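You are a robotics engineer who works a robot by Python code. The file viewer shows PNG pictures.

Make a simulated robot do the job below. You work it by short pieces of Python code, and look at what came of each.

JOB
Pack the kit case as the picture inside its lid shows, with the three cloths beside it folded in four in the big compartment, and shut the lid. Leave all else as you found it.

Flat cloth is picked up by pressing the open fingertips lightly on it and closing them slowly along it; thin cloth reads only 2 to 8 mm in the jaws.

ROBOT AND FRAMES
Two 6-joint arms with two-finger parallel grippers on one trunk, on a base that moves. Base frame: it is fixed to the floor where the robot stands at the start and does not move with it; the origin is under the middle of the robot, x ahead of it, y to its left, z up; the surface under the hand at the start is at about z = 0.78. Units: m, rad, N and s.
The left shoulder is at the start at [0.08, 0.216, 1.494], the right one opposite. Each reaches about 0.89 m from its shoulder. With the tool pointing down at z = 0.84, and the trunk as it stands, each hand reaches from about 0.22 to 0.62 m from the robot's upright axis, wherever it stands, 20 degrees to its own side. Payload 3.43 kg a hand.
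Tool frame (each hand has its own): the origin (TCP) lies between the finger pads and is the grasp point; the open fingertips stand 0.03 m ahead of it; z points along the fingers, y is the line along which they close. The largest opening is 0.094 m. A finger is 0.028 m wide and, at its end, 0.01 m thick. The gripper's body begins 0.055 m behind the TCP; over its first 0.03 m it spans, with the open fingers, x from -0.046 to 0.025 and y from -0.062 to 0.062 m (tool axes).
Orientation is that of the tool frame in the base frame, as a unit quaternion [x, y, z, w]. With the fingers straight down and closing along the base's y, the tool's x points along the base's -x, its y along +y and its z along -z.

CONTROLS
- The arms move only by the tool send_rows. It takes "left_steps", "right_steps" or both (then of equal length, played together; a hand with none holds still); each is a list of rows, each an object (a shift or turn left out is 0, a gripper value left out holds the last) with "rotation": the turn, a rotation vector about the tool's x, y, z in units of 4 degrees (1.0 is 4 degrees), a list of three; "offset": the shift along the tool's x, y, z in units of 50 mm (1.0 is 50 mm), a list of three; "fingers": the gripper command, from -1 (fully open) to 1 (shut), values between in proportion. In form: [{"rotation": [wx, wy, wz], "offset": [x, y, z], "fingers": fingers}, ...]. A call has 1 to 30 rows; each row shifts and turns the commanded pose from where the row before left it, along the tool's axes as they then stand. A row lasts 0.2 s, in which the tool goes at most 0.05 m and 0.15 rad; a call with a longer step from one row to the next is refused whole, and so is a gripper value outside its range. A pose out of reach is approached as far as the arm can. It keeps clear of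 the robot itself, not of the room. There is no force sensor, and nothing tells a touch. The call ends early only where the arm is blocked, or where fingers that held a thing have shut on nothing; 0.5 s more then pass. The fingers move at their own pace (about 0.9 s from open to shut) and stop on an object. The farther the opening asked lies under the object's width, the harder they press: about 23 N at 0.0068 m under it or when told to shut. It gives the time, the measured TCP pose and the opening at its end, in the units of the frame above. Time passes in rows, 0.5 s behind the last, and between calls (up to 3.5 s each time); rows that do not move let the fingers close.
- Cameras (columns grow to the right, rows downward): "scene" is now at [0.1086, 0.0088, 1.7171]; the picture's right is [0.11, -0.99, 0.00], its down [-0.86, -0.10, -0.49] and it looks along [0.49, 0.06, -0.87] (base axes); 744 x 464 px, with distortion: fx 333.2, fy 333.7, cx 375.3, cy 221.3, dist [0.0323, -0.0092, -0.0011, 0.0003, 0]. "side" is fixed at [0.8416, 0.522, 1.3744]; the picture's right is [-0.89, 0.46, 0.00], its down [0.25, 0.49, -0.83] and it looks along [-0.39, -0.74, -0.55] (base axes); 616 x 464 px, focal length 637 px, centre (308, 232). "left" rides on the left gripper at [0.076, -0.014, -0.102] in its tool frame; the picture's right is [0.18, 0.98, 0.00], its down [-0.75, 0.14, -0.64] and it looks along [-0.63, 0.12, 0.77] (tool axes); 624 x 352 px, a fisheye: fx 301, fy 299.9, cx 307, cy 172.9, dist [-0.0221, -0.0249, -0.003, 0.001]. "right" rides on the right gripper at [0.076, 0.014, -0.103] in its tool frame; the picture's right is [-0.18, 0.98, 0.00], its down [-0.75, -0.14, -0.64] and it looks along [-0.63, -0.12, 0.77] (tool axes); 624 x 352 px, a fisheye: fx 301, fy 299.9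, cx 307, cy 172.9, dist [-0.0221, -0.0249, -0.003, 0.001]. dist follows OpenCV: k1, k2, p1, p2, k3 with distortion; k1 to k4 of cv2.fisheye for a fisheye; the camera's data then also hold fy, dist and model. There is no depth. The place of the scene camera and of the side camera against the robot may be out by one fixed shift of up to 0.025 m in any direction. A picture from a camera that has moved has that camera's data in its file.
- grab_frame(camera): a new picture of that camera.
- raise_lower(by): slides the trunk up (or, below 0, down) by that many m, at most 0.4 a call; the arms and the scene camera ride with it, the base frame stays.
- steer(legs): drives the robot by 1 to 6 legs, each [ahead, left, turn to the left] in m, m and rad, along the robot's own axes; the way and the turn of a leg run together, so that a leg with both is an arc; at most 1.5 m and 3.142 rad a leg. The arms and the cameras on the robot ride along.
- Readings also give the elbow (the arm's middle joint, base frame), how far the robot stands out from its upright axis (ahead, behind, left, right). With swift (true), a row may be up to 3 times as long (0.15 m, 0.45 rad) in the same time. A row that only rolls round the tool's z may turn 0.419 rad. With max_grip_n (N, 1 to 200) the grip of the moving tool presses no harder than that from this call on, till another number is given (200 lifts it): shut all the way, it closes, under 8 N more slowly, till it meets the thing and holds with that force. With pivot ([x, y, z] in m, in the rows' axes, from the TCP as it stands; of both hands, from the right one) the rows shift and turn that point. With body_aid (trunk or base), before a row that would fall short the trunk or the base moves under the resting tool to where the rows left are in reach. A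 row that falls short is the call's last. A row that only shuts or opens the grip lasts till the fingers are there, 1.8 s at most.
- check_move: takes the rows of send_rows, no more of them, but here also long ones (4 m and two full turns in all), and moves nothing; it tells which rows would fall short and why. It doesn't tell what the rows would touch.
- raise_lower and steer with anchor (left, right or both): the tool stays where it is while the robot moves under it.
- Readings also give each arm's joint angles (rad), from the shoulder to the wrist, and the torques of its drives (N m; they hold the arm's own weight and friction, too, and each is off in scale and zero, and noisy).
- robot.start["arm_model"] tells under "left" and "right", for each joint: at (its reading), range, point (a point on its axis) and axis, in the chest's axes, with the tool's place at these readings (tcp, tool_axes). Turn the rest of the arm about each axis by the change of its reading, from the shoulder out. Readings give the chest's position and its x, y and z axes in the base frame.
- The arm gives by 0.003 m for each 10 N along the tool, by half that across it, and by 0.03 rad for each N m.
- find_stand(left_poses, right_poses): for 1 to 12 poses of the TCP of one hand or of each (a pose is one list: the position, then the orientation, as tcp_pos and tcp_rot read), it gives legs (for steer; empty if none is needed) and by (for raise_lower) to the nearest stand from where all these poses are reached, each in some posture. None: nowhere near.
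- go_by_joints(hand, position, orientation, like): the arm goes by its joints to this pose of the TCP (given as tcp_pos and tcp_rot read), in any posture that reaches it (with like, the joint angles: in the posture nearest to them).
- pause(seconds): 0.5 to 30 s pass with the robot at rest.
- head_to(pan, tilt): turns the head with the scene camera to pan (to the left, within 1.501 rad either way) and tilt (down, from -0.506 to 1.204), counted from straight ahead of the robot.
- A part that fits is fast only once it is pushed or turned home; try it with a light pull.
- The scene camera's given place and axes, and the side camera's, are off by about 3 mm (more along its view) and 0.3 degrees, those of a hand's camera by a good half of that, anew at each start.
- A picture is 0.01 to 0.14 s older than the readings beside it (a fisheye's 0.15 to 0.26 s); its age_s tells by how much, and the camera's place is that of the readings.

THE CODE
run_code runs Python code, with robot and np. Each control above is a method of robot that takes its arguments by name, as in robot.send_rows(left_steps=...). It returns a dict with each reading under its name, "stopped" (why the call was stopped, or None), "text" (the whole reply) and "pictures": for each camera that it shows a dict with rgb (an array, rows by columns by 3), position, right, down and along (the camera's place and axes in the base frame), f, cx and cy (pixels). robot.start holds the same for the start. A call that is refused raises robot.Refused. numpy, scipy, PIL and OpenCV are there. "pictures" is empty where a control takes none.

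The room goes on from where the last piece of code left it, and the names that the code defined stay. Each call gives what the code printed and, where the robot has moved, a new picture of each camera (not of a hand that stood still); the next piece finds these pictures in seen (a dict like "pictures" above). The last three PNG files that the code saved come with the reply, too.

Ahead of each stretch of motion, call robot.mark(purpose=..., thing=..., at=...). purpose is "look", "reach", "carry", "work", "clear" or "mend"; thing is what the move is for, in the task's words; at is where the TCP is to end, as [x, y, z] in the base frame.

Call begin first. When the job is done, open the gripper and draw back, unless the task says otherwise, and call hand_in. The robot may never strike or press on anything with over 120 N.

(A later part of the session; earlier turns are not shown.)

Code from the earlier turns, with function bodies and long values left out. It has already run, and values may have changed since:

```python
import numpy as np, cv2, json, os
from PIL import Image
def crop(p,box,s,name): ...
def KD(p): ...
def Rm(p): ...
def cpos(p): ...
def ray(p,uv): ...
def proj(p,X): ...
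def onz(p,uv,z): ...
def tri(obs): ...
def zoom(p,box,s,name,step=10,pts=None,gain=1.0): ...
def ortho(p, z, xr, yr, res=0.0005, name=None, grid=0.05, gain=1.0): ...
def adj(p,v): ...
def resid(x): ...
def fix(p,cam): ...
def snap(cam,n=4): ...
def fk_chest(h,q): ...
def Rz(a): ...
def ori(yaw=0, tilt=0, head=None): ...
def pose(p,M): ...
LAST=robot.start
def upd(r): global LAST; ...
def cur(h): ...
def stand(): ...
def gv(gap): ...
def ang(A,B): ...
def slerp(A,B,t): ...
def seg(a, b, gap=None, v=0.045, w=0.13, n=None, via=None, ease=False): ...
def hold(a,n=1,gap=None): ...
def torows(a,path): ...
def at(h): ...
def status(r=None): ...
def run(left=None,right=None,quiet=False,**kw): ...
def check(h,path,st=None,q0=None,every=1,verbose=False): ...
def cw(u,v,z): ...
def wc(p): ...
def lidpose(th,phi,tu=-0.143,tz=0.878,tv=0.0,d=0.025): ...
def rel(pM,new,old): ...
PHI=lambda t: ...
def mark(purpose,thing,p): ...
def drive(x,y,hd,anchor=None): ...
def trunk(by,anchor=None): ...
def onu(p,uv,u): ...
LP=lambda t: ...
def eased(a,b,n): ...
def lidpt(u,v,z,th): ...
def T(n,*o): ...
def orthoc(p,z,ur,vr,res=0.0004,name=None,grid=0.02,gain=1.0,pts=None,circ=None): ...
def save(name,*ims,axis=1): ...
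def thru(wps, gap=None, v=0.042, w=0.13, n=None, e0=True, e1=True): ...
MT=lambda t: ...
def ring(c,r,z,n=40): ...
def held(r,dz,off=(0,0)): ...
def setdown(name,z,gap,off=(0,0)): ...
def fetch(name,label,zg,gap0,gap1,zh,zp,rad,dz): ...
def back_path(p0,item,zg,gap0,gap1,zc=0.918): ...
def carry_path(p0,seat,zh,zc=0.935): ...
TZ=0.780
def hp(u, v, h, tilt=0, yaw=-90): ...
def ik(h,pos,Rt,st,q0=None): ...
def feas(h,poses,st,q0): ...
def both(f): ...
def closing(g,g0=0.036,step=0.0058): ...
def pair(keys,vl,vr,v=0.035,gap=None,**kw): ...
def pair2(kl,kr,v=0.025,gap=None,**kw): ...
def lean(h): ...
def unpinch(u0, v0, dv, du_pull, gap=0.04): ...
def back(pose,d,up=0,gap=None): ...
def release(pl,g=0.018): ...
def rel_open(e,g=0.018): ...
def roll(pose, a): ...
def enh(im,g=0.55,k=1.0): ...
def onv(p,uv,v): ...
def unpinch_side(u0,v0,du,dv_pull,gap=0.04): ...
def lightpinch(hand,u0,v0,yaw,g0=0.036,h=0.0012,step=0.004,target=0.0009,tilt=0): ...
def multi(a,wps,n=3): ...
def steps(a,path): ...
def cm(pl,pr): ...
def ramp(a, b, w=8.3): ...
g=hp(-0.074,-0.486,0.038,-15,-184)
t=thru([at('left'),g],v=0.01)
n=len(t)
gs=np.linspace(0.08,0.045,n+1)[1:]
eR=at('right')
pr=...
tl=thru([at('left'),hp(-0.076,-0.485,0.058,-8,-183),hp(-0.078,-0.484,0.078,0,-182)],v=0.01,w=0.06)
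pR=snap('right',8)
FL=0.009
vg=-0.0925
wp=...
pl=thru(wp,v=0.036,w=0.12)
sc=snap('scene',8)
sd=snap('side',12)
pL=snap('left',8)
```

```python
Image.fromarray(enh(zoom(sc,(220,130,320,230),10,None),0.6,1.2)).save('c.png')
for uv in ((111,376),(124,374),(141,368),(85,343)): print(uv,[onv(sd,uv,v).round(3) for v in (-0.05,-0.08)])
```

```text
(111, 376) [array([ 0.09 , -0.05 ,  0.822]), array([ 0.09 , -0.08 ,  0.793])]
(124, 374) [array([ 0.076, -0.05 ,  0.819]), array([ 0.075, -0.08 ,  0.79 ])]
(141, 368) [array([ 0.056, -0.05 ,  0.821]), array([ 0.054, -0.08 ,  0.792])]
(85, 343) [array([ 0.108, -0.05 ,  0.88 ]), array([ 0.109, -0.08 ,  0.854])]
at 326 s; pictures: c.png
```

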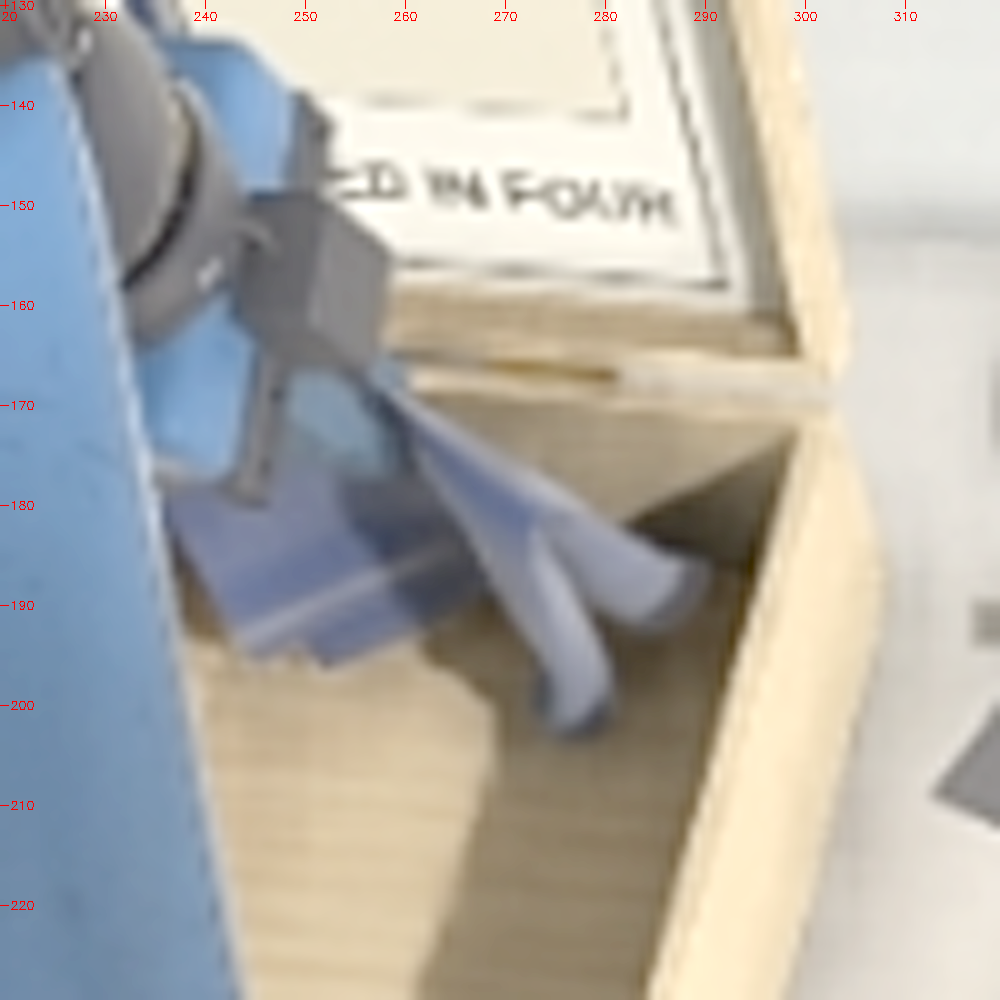

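```python
keys=[(0.084,0.110,21),(0.078,0.099,21),(0.056,0.083,21),(0.024,0.056,21),(-0.006,0.032,20),(-0.025,0.022,20)]
pl=thru([at('left')]+[hp(u,vg,FL+h,t,-90) for u,h,t in keys],v=0.018)
check('left',pl)
mark('carry','blue cloth',pl[-1][0])
r=run(left=pl)
sc=snap('scene',8); sd=snap('side',12); pL=snap('left',8)
save('b.png',enh(zoom(sd,(50,200,330,420),4,None),0.55,1.15))
save('a.png',enh(zoom(pL,(140,0,580,220),3,None,step=20),0.55,1.15))
Image.fromarray(enh(zoom(sc,(200,150,320,280),8,None),0.6,1.2)).save('c.png')
```

```text
left rows 10 worst 0.0000 qmin [ 0.36  0.04  0.    1.56  0.13 -1.55 -2.03] qmax [ 0.46  0.34  0.    1.68  0.15 -1.41 -1.91] elbow zmin 1.02 max dq 0.04
left p=[ 0.6677 -0.0811  0.8396] gap=0.0067 q=[0.459, 0.045, 0.0, 1.684, 0.155, -1.412, -2.03] tq=[0.62, 11.98, 0.63, 10.47, 0.36, 0.51, -0.01] err=[0.0003 0.0004 0.0004] 0.004
right p=[ 0.5018 -0.629   0.8982] gap=0.0300 q=[-0.187, -0.421, 0.0, 2.274, -0.073, -1.449, 1.569] tq=[0.44, 1.9, 0.68, 5.03, -0.1, 0.51, -0.17] err=[-0.0001 -0.0002  0.0008] 0.008
stand [0.1567, -0.4258, -0.073, 1.379] t 327.9 stopped None
at 328 s; pictures: scene, left, side, b.png, a.png, c.png
```

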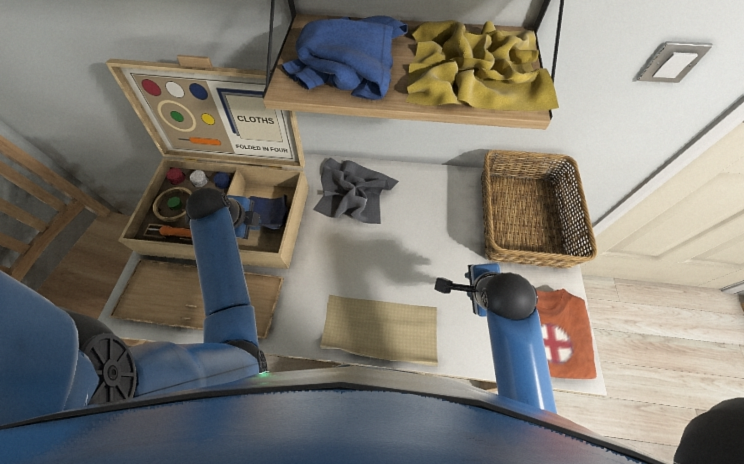

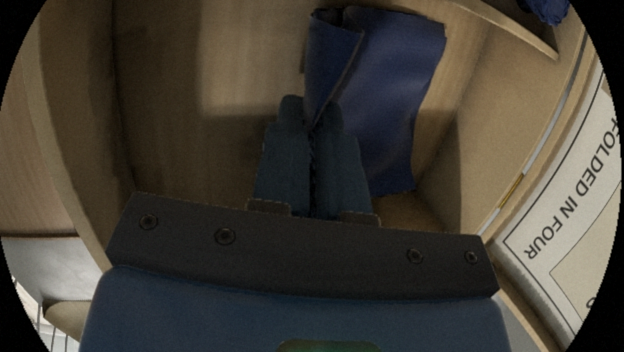

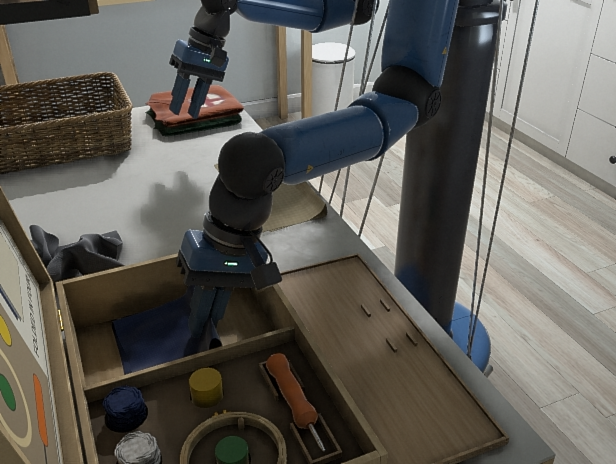

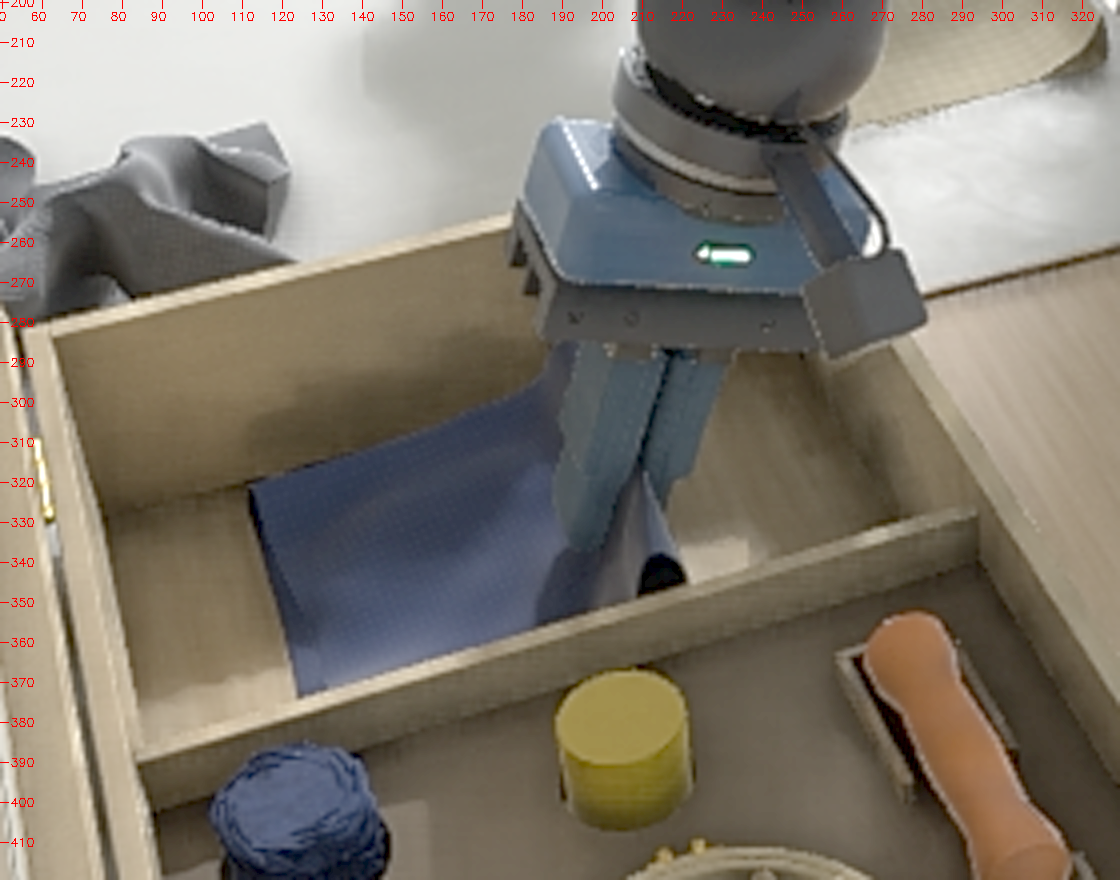

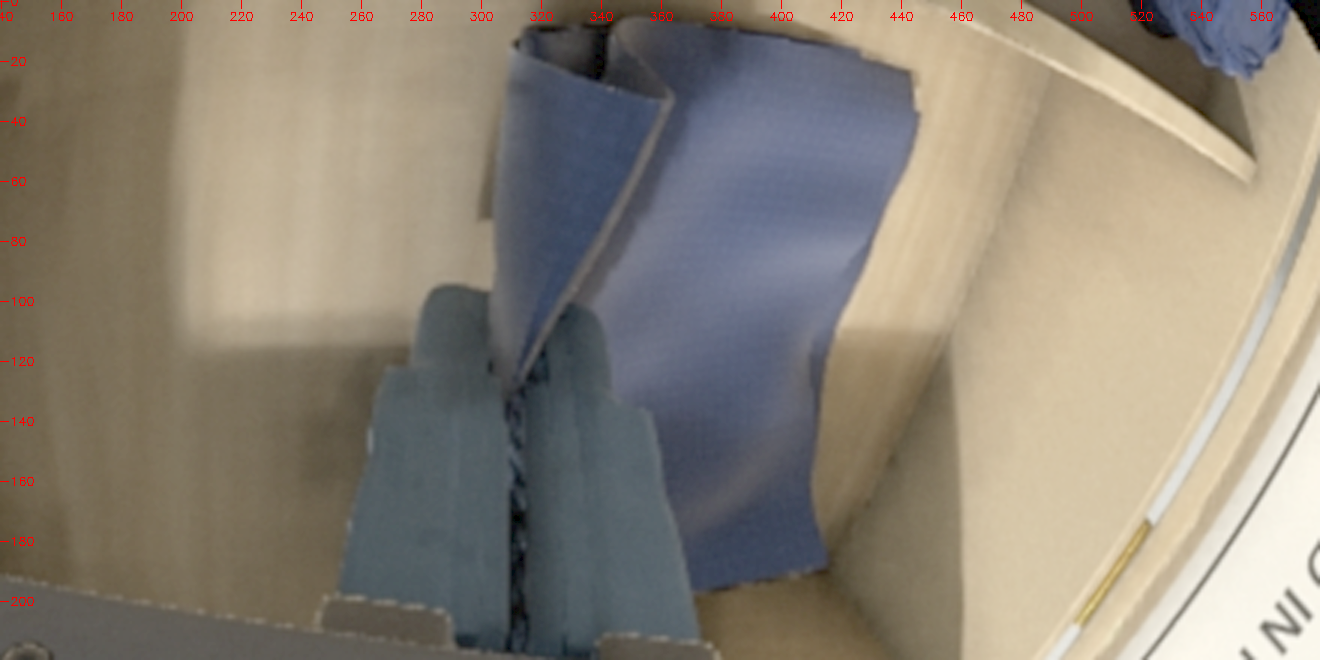

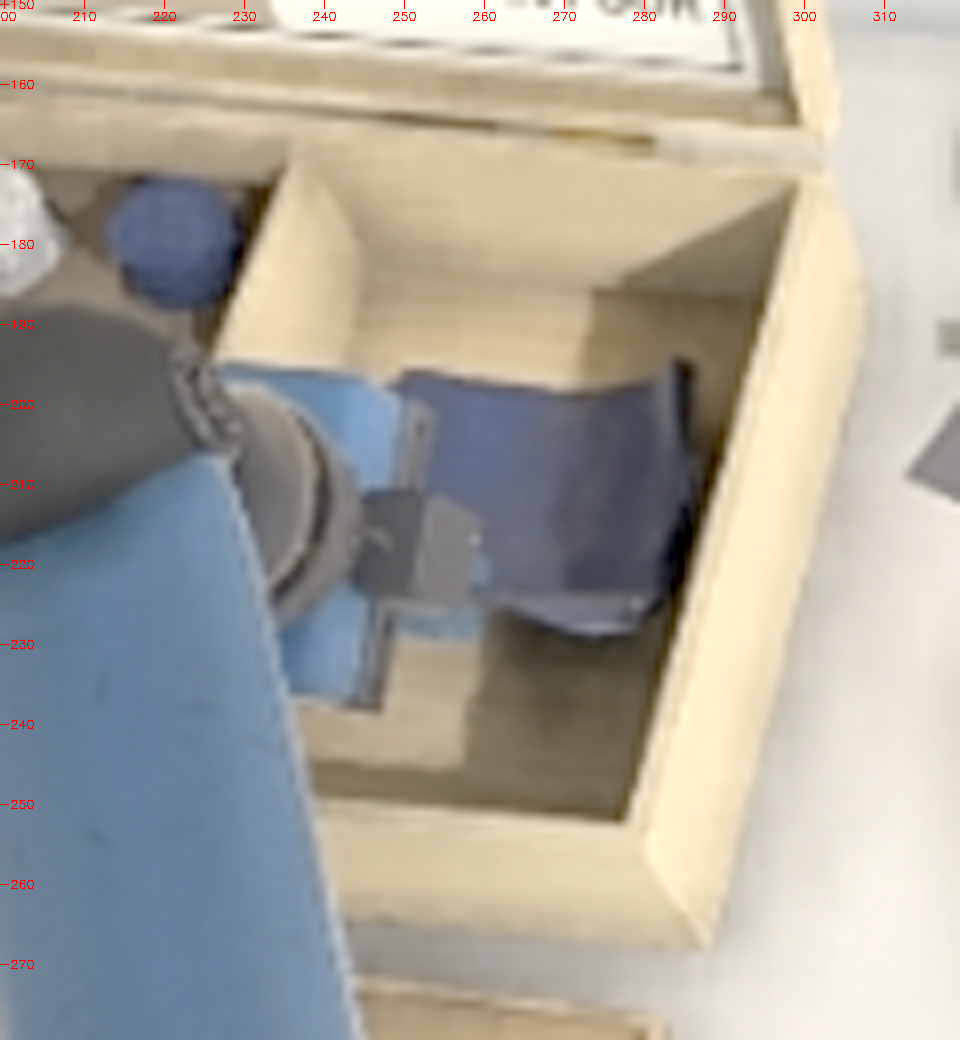

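```python
def release_in(u,h,vg,t=20,base=FL):
    H=lambda du,dh,g=None,tt=t: hp(u+du,vg,base+h+dh,tt,-90)+(g,)
    return [H(-0.003,0.003,0.016),H(-0.008,0.005,0.028),H(-0.011,0.005),H(-0.020,0.005),H(-0.030,0.005),H(-0.039,0.005),H(-0.042,0.016),H(-0.042,0.04),H(-0.04,0.068),H(-0.036,0.09)]
pl=release_in(-0.025,0.022,vg)
check('left',pl)
mark('clear','blue cloth',pl[-1][0])
r=run(left=pl)
sc=snap('scene',8); sd=snap('side',12); pL=snap('left',8)
save('b.png',enh(zoom(sd,(50,200,330,420),4,None),0.55,1.15))
save('a.png',enh(zoom(pL,(140,0,580,220),3,None,step=20),0.55,1.15))
Image.fromarray(enh(zoom(sc,(200,150,320,280),8,None),0.6,1.2)).save('c.png')
```

```text
left rows 10 worst 0.0000 qmin [ 0.46 -0.05  0.    1.7   0.15 -1.71 -2.07] qmax [ 0.51  0.04  0.    2.02  0.17 -1.42 -2.02] elbow zmin 1.02 max dq 0.09
left p=[ 0.6316 -0.0789  0.9295] gap=0.0278 q=[0.504, 0.003, 0.0, 2.019, 0.168, -1.709, -2.026] tq=[0.91, 10.86, 0.74, 10.18, 0.42, 0.65, -0.12] err=[0.0001 0.0001 0.0003] 0.004
right p=[ 0.502  -0.6289  0.8981] gap=0.0300 q=[-0.187, -0.421, 0.0, 2.274, -0.073, -1.449, 1.569] tq=[0.72, 2.06, 0.81, 5.22, -0.06, 0.47, -0.17] err=[ 0.0001 -0.0001  0.0007] 0.008
stand [0.1568, -0.4258, -0.073, 1.3789] t 330.3 stopped None
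at 330 s; pictures: scene, left, side, b.png, a.png, c.png
```

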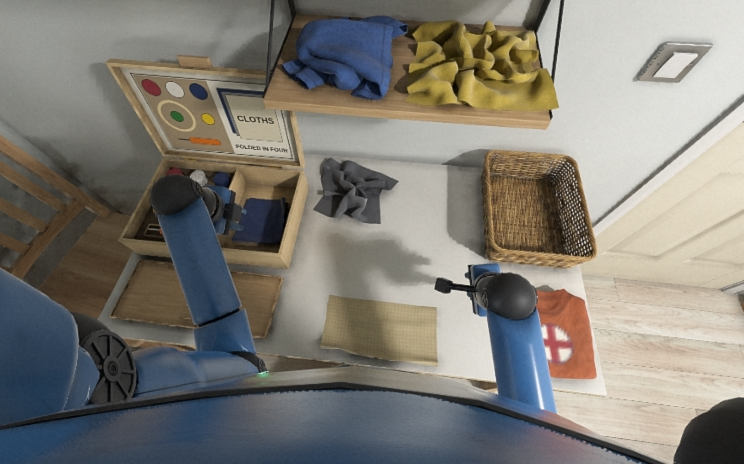

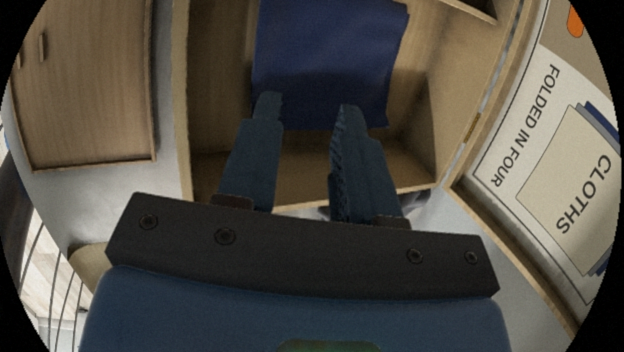

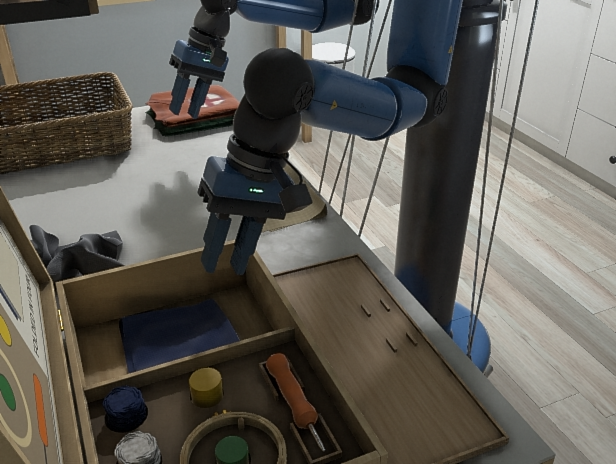

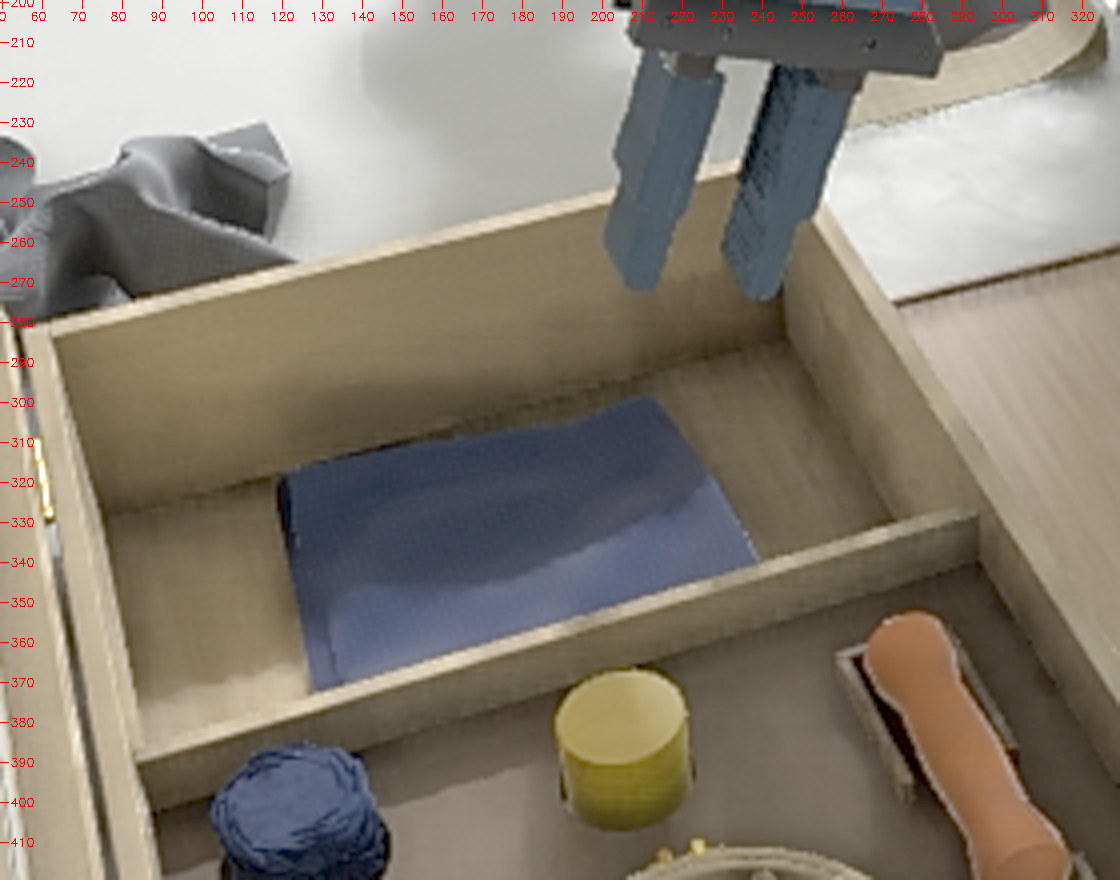

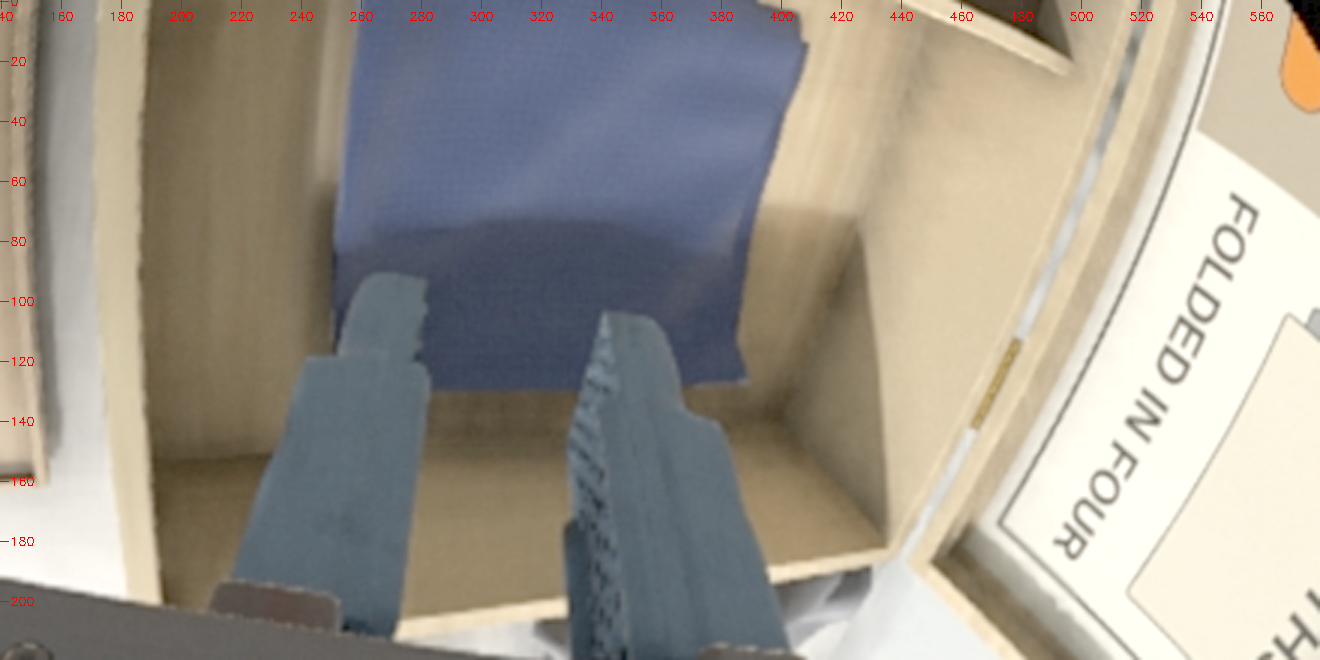

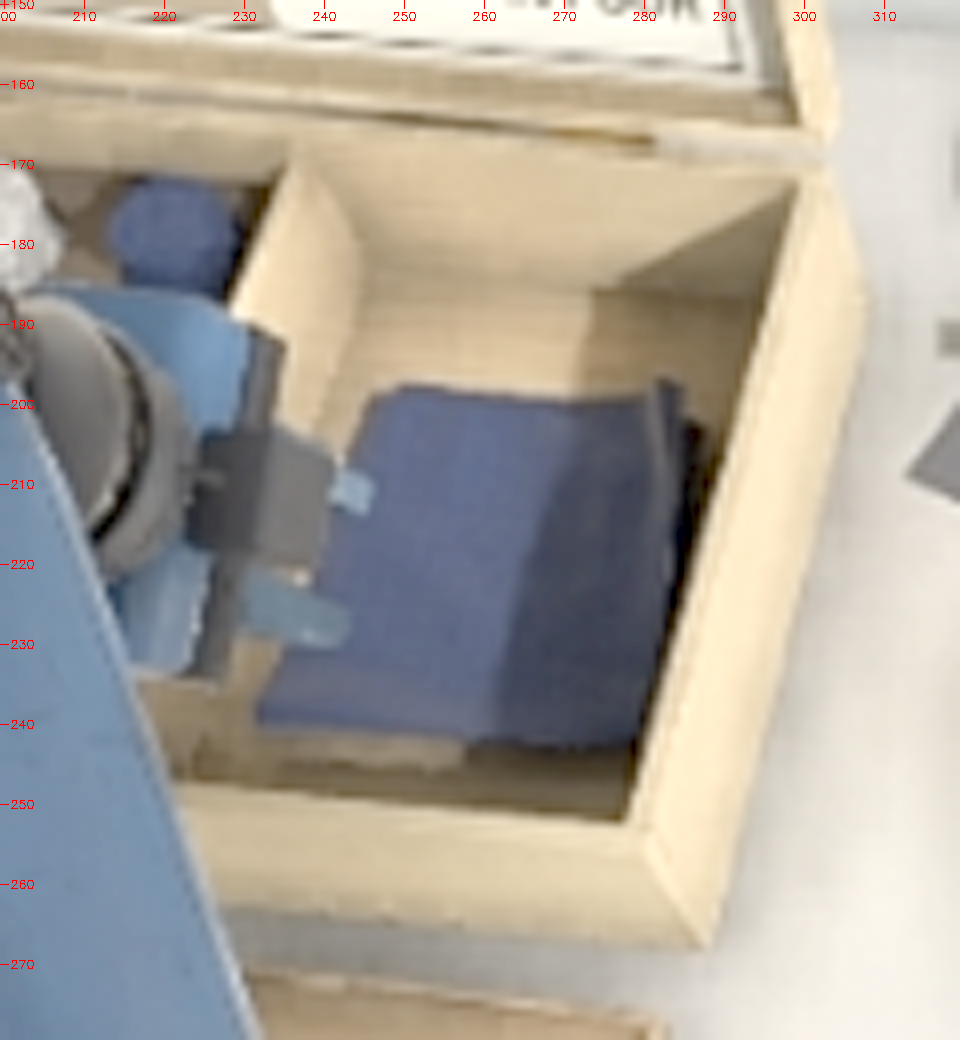

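```python
B=((-0.14,0.14),(-0.22,0.02))
save('a.png',enh(orthoc(sc,0.797,*B,0.0004),0.6,1.15),enh(orthoc(pL,0.797,*B,0.0004),0.6,1.15))
T('far-right top',(sd,(119.5,317)),(sc,(283,197)),(pL,(388.5,126)))
sc=snap('scene',16)
B=((0.0,0.28),(-0.48,-0.18))
save('b.png',enh(orthoc(sc,TZ+0.001,*B,0.0003),0.7,1.2))
```

```text
far-right top [ 0.7633 -0.1468  0.8215] [ 0.065  -0.1509  0.8215] [[-1.2, 0.0], [-0.4, -0.0], [-1.5, 0.4]]
at 330 s; pictures: a.png, b.png
```

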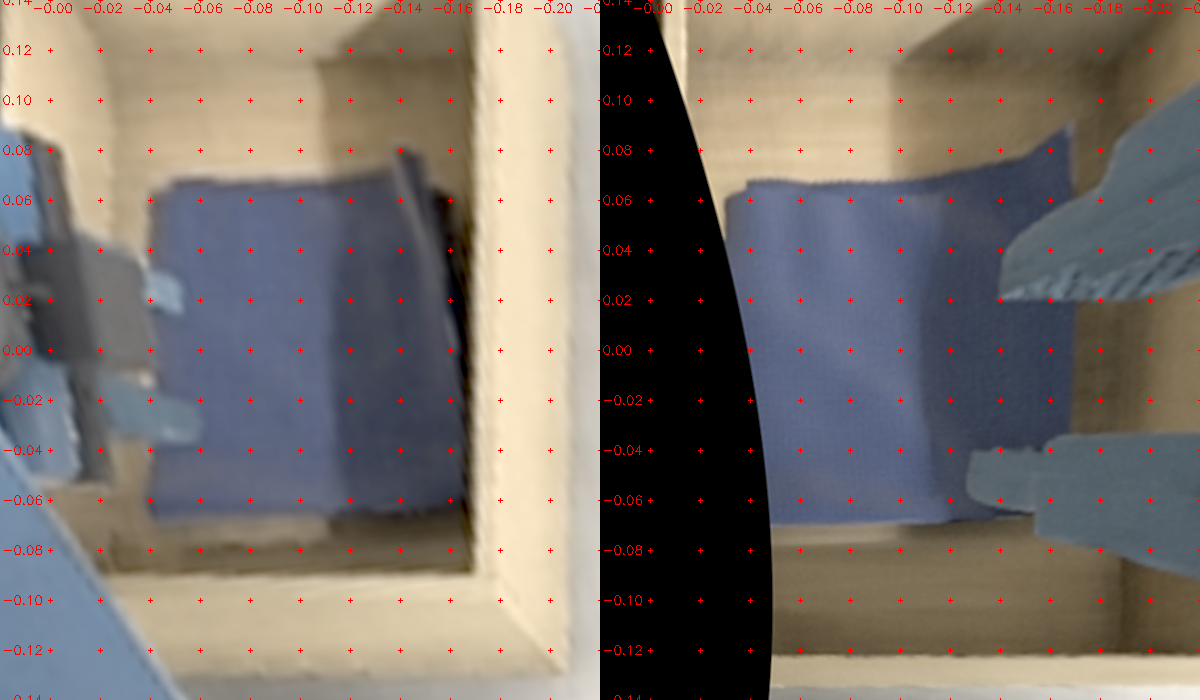

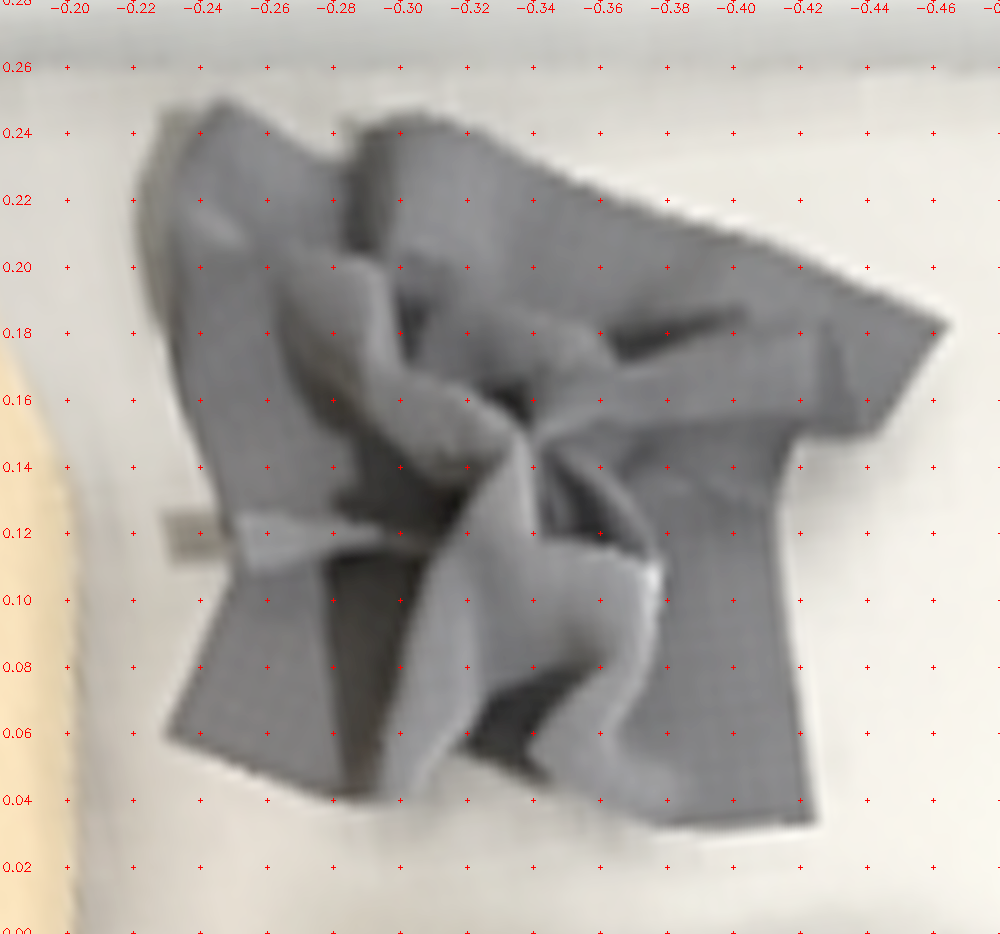

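```python
sd=snap('side',8)
Image.fromarray(enh(zoom(sd,(0,0,200,60),6,None),0.45,1.2)).save('b.png')
for uv in ((0,22),(88,13),(97,14)): print(uv,onv(sd,uv,-0.22).round(3),onv(sd,uv,-0.24).round(3))
gl=hp(0.078,-0.2535,-0.0005,0,-111); gr=hp(0.0595,-0.406,-0.0005,0,-84)
for dv in (0,0.005,0.01,-0.005,-0.01):
    PL=multi(at('left'),[hp(-0.04,-0.22,0.12,20,-95),hp(0.04,-0.26,0.06,10,-105),hp(0.078,-0.2535,0.04,0,-111),gl])
    PR=multi(at('right'),[hp(-0.08,-0.56,0.08,15,-85),hp(0.02,-0.45,0.06,8,-84),hp(0.0595,-0.406+dv,0.04,0,-84),hp(0.0595,-0.406+dv,0.0,0,-84)])
    print(dv,end=' '); cm(PL,PR)
check('left',PL);check('right',PR)
```

```text
(0, 22) [ 0.114 -0.22   1.182] [ 0.115 -0.24   1.177]
(88, 13) [ 0.026 -0.22   1.182] [ 0.025 -0.24   1.177]
(97, 14) [ 0.017 -0.22   1.18 ] [ 0.015 -0.24   1.175]
0 every row is in reach
0.005 every row is in reach
0.01 every row is in reach
-0.005 every row is in reach
-0.01 every row is in reach
left rows 12 worst 0.0000 qmin [-0.01 -0.05  0.    0.99 -0.   -1.7  -1.94] qmax [ 0.38  0.49  0.    2.07  0.13 -1.49 -1.76] elbow zmin 1.02 max dq 0.19
right rows 12 worst 0.0000 qmin [-0.51 -0.3   0.    0.52 -0.11 -1.68  1.7 ] qmax [-0.29  0.76  0.    2.19  0.   -1.28  1.97] elbow zmin 1.02 max dq 0.24
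at 330 s; pictures: scene, side, b.png
```

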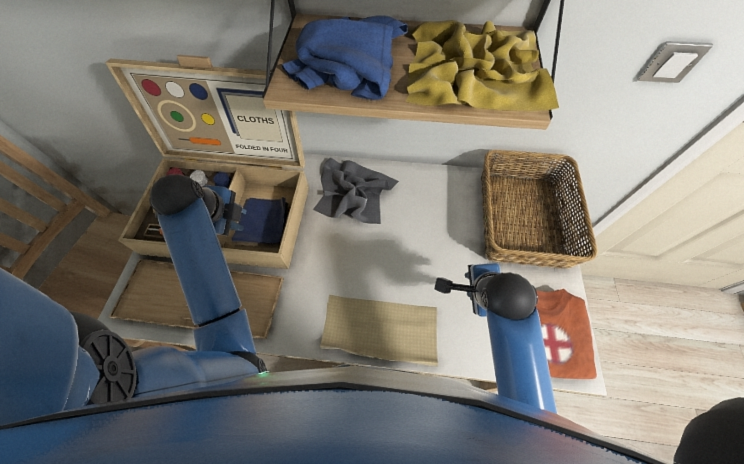

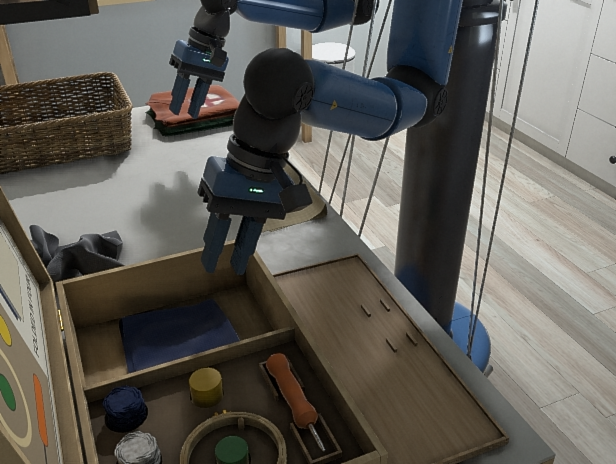

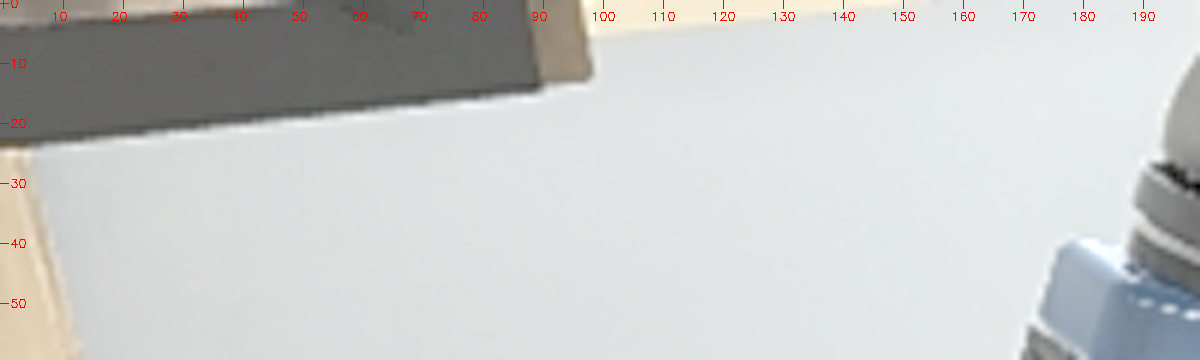

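```python
def shelfclear(h,path,st=None):
    st=st or stand(); q=np.array(LAST[h+'_joint angles']); best=(9,None)
    for i,(p,M,g) in enumerate(path):
        q,e,el,wr=ik(h,p,M,st,q)
        pts=[(wr+(el-wr)*t,0.045) for t in np.linspace(0,1,12)]+[(p-M[:,2]*d,0.045) for d in (0.11,0.15,0.2)]+[(p+M@np.array([x,y,-z]),0.005) for x in(-0.046,0.025) for y in(-0.062,0.062) for z in (0.055,0.105)]+[(p+M@np.array([0.076,0,-0.105]),0.035)]
        for P,rad in pts:
            u,v,z=wc(P); d=np.linalg.norm([max(0.016-u,0),max(v+0.22,0),max(1.175-z,0,z-1.30)])-rad
            if d<best[0]: best=(d,i)
    return round(best[0],3),best[1]
kl=[(-0.045,-0.18,0.122,20,-93),(-0.015,-0.255,0.095,18,-100),(0.045,-0.262,0.052,7,-108),(0.076,-0.2555,0.038,0,-111)]
kr=[(-0.10,-0.585,0.08,19,-82),(-0.04,-0.50,0.066,13,-83),(0.025,-0.43,0.046,5,-84),(0.058,-0.408,0.038,0,-84)]
pl,pr=pair2(kl,kr,v=0.034,gap=0.034)
check('left',pl);check('right',pr); print(shelfclear('left',pl),shelfclear('right',pr))
mark('reach','grey cloth: near corners',pl[-1][0])
if cm(pl,pr) and min(shelfclear('left',pl)[0],shelfclear('right',pr)[0])>0.015: r=run(left=pl,right=pr)
sc=snap('scene',8); sd=snap('side',12); pL=snap('left',8); pR=snap('right',8)
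save('a.png',enh(orthoc(pL,TZ+0.001,(0.0,0.16),(-0.34,-0.18),0.00025),0.6,1.15),enh(orthoc(pR,TZ+0.001,(0.0,0.16),(-0.48,-0.32),0.00025),0.6,1.15))
```

```text
left rows 12 worst 0.0000 qmin [-0.01 -0.04  0.    1.16 -0.   -1.71 -1.99] qmax [ 0.46  0.47  0.    2.07  0.15 -1.63 -1.75] elbow zmin 1.02 max dq 0.18
right rows 12 worst 0.0000 qmin [-0.53 -0.37  0.    0.76 -0.12 -1.65  1.64] qmax [-0.24  0.7   0.    2.23  0.   -1.46  1.99] elbow zmin 1.01 max dq 0.21
(np.float64(0.061), 8) (np.float64(0.062), 11)
every row is in reach
left p=[ 0.7668 -0.2514  0.8484] gap=0.0337 q=[0.005, 0.469, 0.0, 1.157, -0.003, -1.623, -1.937] tq=[-0.14, 18.43, 0.71, 10.43, 0.2, 0.25, -0.12] err=[-0.0002  0.0005  0.0004] 0.004
right p=[ 0.7378 -0.4025  0.8483] gap=0.0340 q=[-0.511, 0.702, 0.0, 0.754, 0.003, -1.461, 1.972] tq=[0.56, 18.73, 0.74, 4.62, 0.01, 0.02, -0.18] err=[-0.0006  0.0003  0.0003] 0.005
stand [0.1567, -0.4258, -0.073, 1.379] t 333.3 stopped None
at 333 s; pictures: scene, right, left, side, a.png
```

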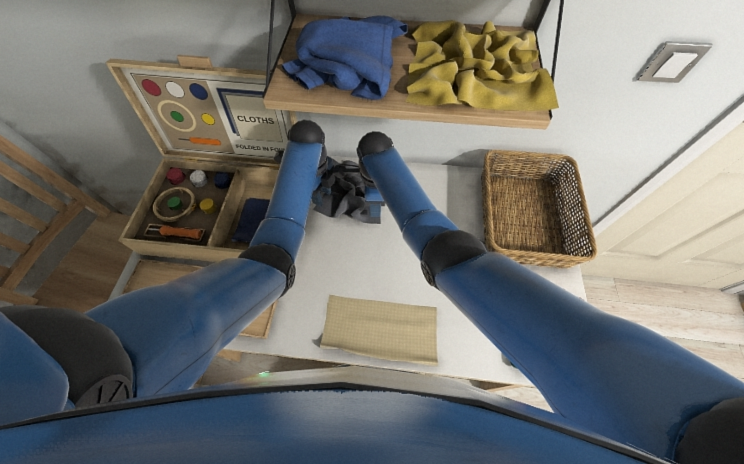

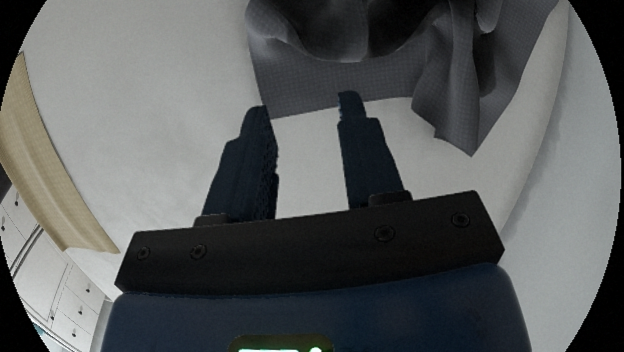

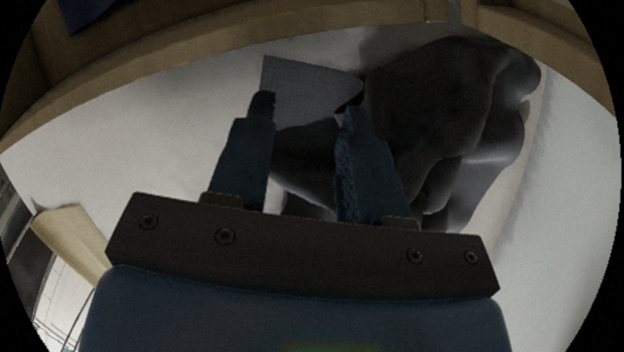

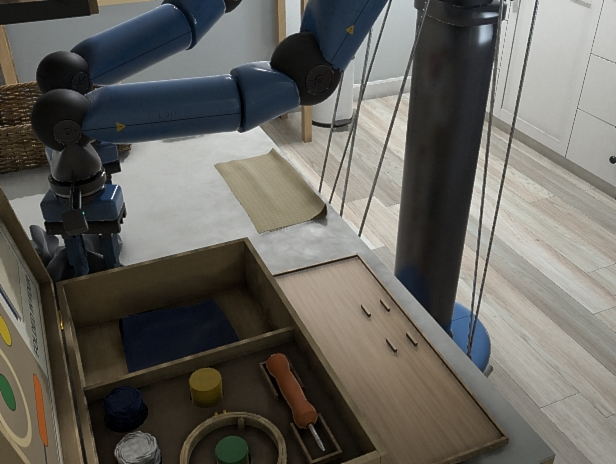

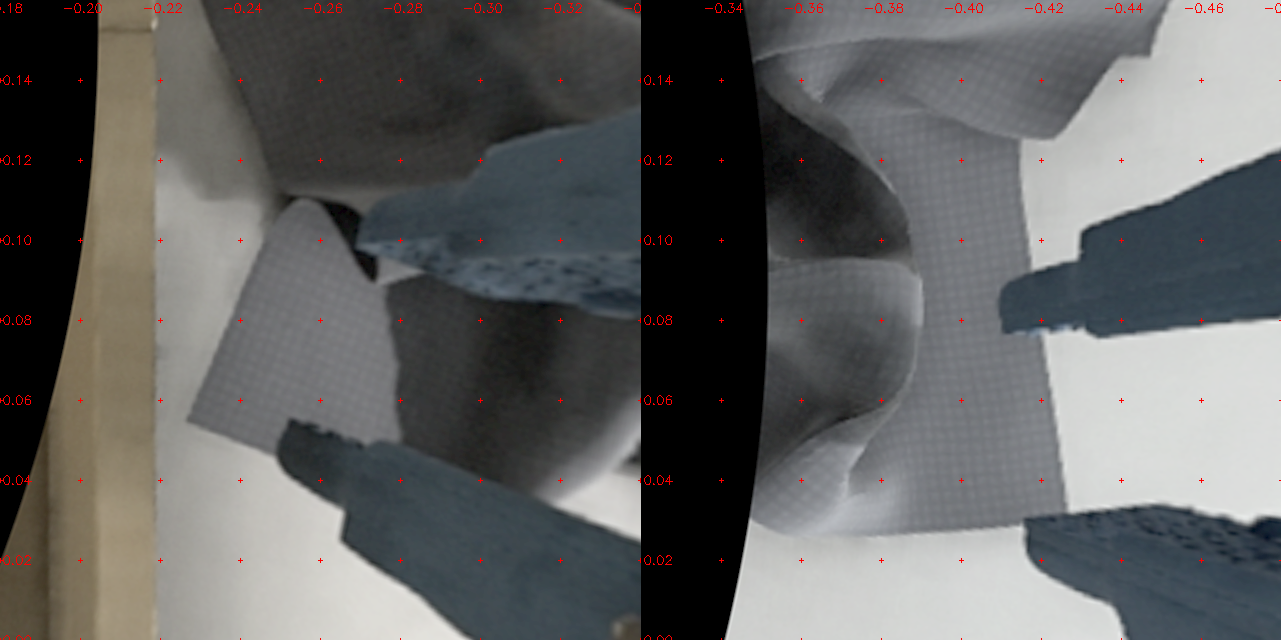

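```python
gl=hp(0.0733,-0.252,-0.0005,0,-111); gr=hp(0.0565,-0.4085,-0.0005,0,-84)
pl=thru([at('left'),hp(0.0735,-0.252,0.018,0,-111),gl],n=4)+hold(gl,1)+closing(gl,0.034,0.005)
pr=thru([at('right'),hp(0.0565,-0.4087,0.018,0,-84),gr],n=4)+hold(gr,1)+closing(gr,0.034,0.005)
mark('reach','grey cloth: near corners',gl[0])
if cm(pl,pr): r=run(left=pl,right=pr)
pL=snap('left',8); pR=snap('right',8)
save('a.png',enh(zoom(pL,(160,0,500,180),3,None,step=20),0.55,1.2),enh(zoom(pR,(160,0,500,180),3,None,step=20),0.55,1.2),axis=0)
```

```text
every row is in reach
left p=[ 0.7659 -0.248   0.812 ] gap=0.0000 q=[0.014, 0.478, 0.0, 1.03, 0.003, -1.499, -1.948] tq=[0.68, 16.31, 1.19, 8.23, 0.13, 0.06, -0.06] err=[0.0014 0.0002 0.0025] 0.009
right p=[ 0.7362 -0.4031  0.8112] gap=0.0022 q=[-0.513, 0.77, 0.0, 0.503, 0.005, -1.276, 1.97] tq=[0.47, 17.81, 0.81, 2.66, 0.01, -0.01, -0.15] err=[-0.0007  0.      0.0017] 0.004
stand [0.1568, -0.4258, -0.073, 1.3789] t 339.8 stopped None
at 340 s; pictures: scene, right, left, side, a.png
```

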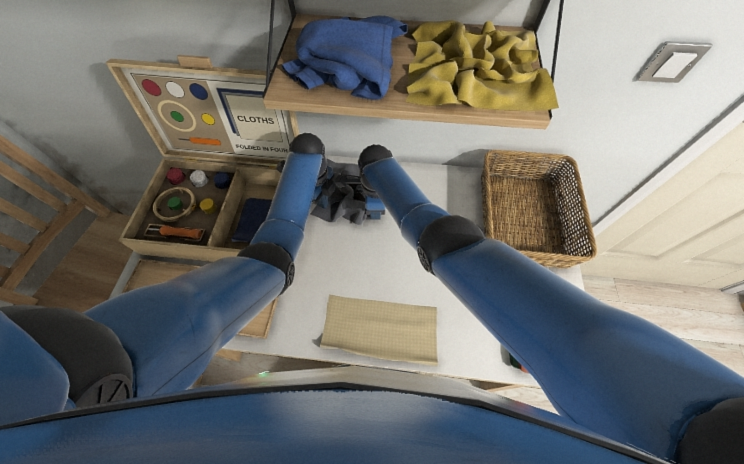

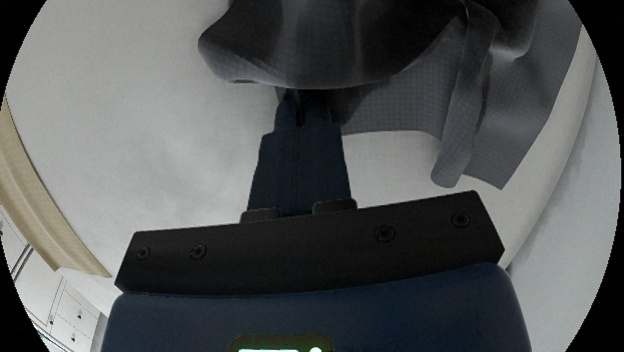

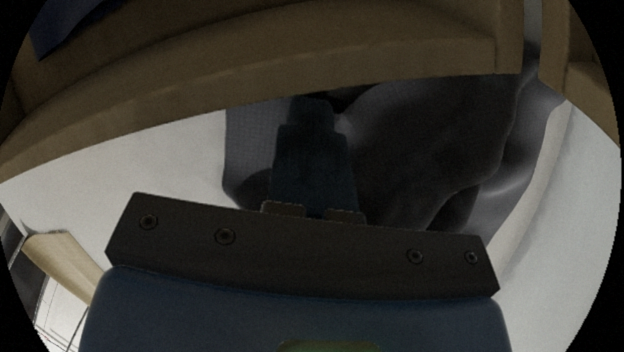

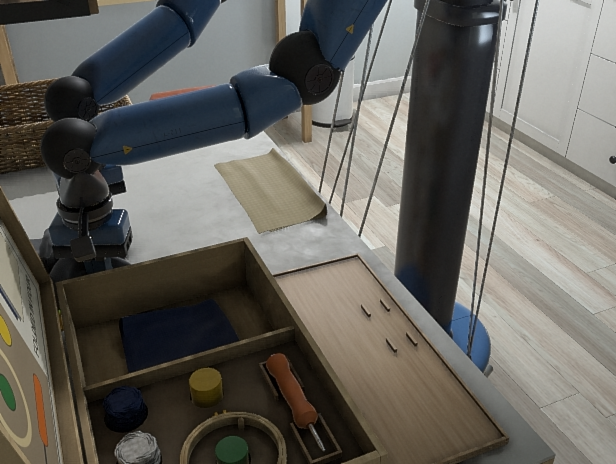

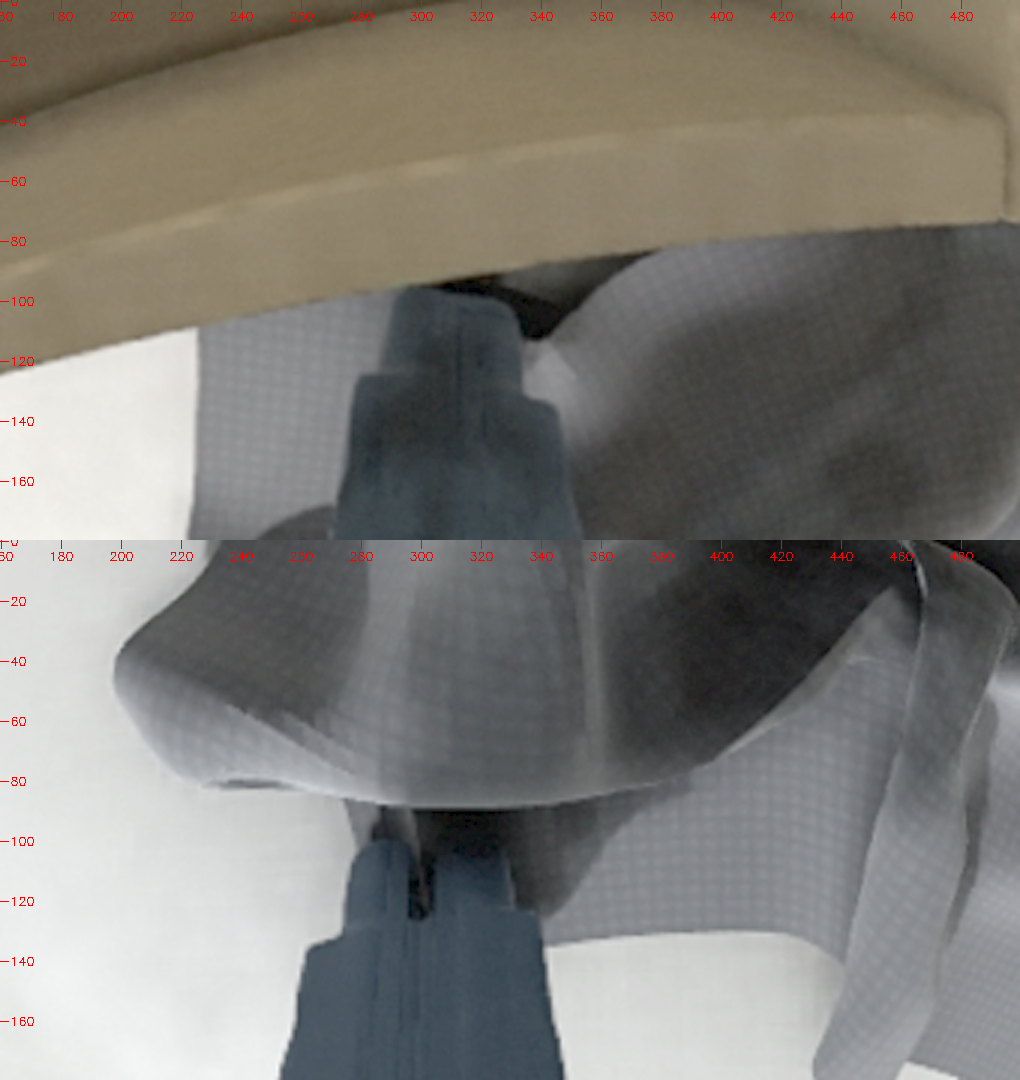

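```python
pl=[hp(0.0733,-0.252,0.008,0,-111)+(None,),hp(0.068,-0.251,0.025,0,-110)+(0.028,),hp(0.056,-0.249,0.04,0,-108)+(None,)]
mark('mend','grey cloth: left corner',pl[-1][0])
r=run(left=pl)
sc=snap('scene',8); pL=snap('left',8)
save('a.png',enh(orthoc(pL,TZ+0.001,(0.0,0.14),(-0.33,-0.19),0.0002),0.55,1.2),enh(orthoc(sc,TZ+0.001,(0.0,0.14),(-0.33,-0.19),0.0002),0.55,1.2))
```

```text
left p=[ 0.7477 -0.2435  0.8504] gap=0.0281 q=[0.017, 0.403, 0.0, 1.271, -0.002, -1.667, -1.902] tq=[0.5, 17.85, 0.41, 9.63, 0.24, 0.21, -0.16] err=[0.0002 0.0005 0.0004] 0.006
right p=[ 0.7364 -0.403   0.8112] gap=0.0022 q=[-0.513, 0.77, 0.0, 0.503, 0.003, -1.278, 1.97] tq=[0.56, 17.2, 0.9, 3.04, 0.13, 0.15, -0.17] err=[-0.0005  0.0001  0.0017] 0.005
stand [0.1567, -0.4258, -0.073, 1.379] t 341.0 stopped None
at 341 s; pictures: scene, left, side, a.png
```

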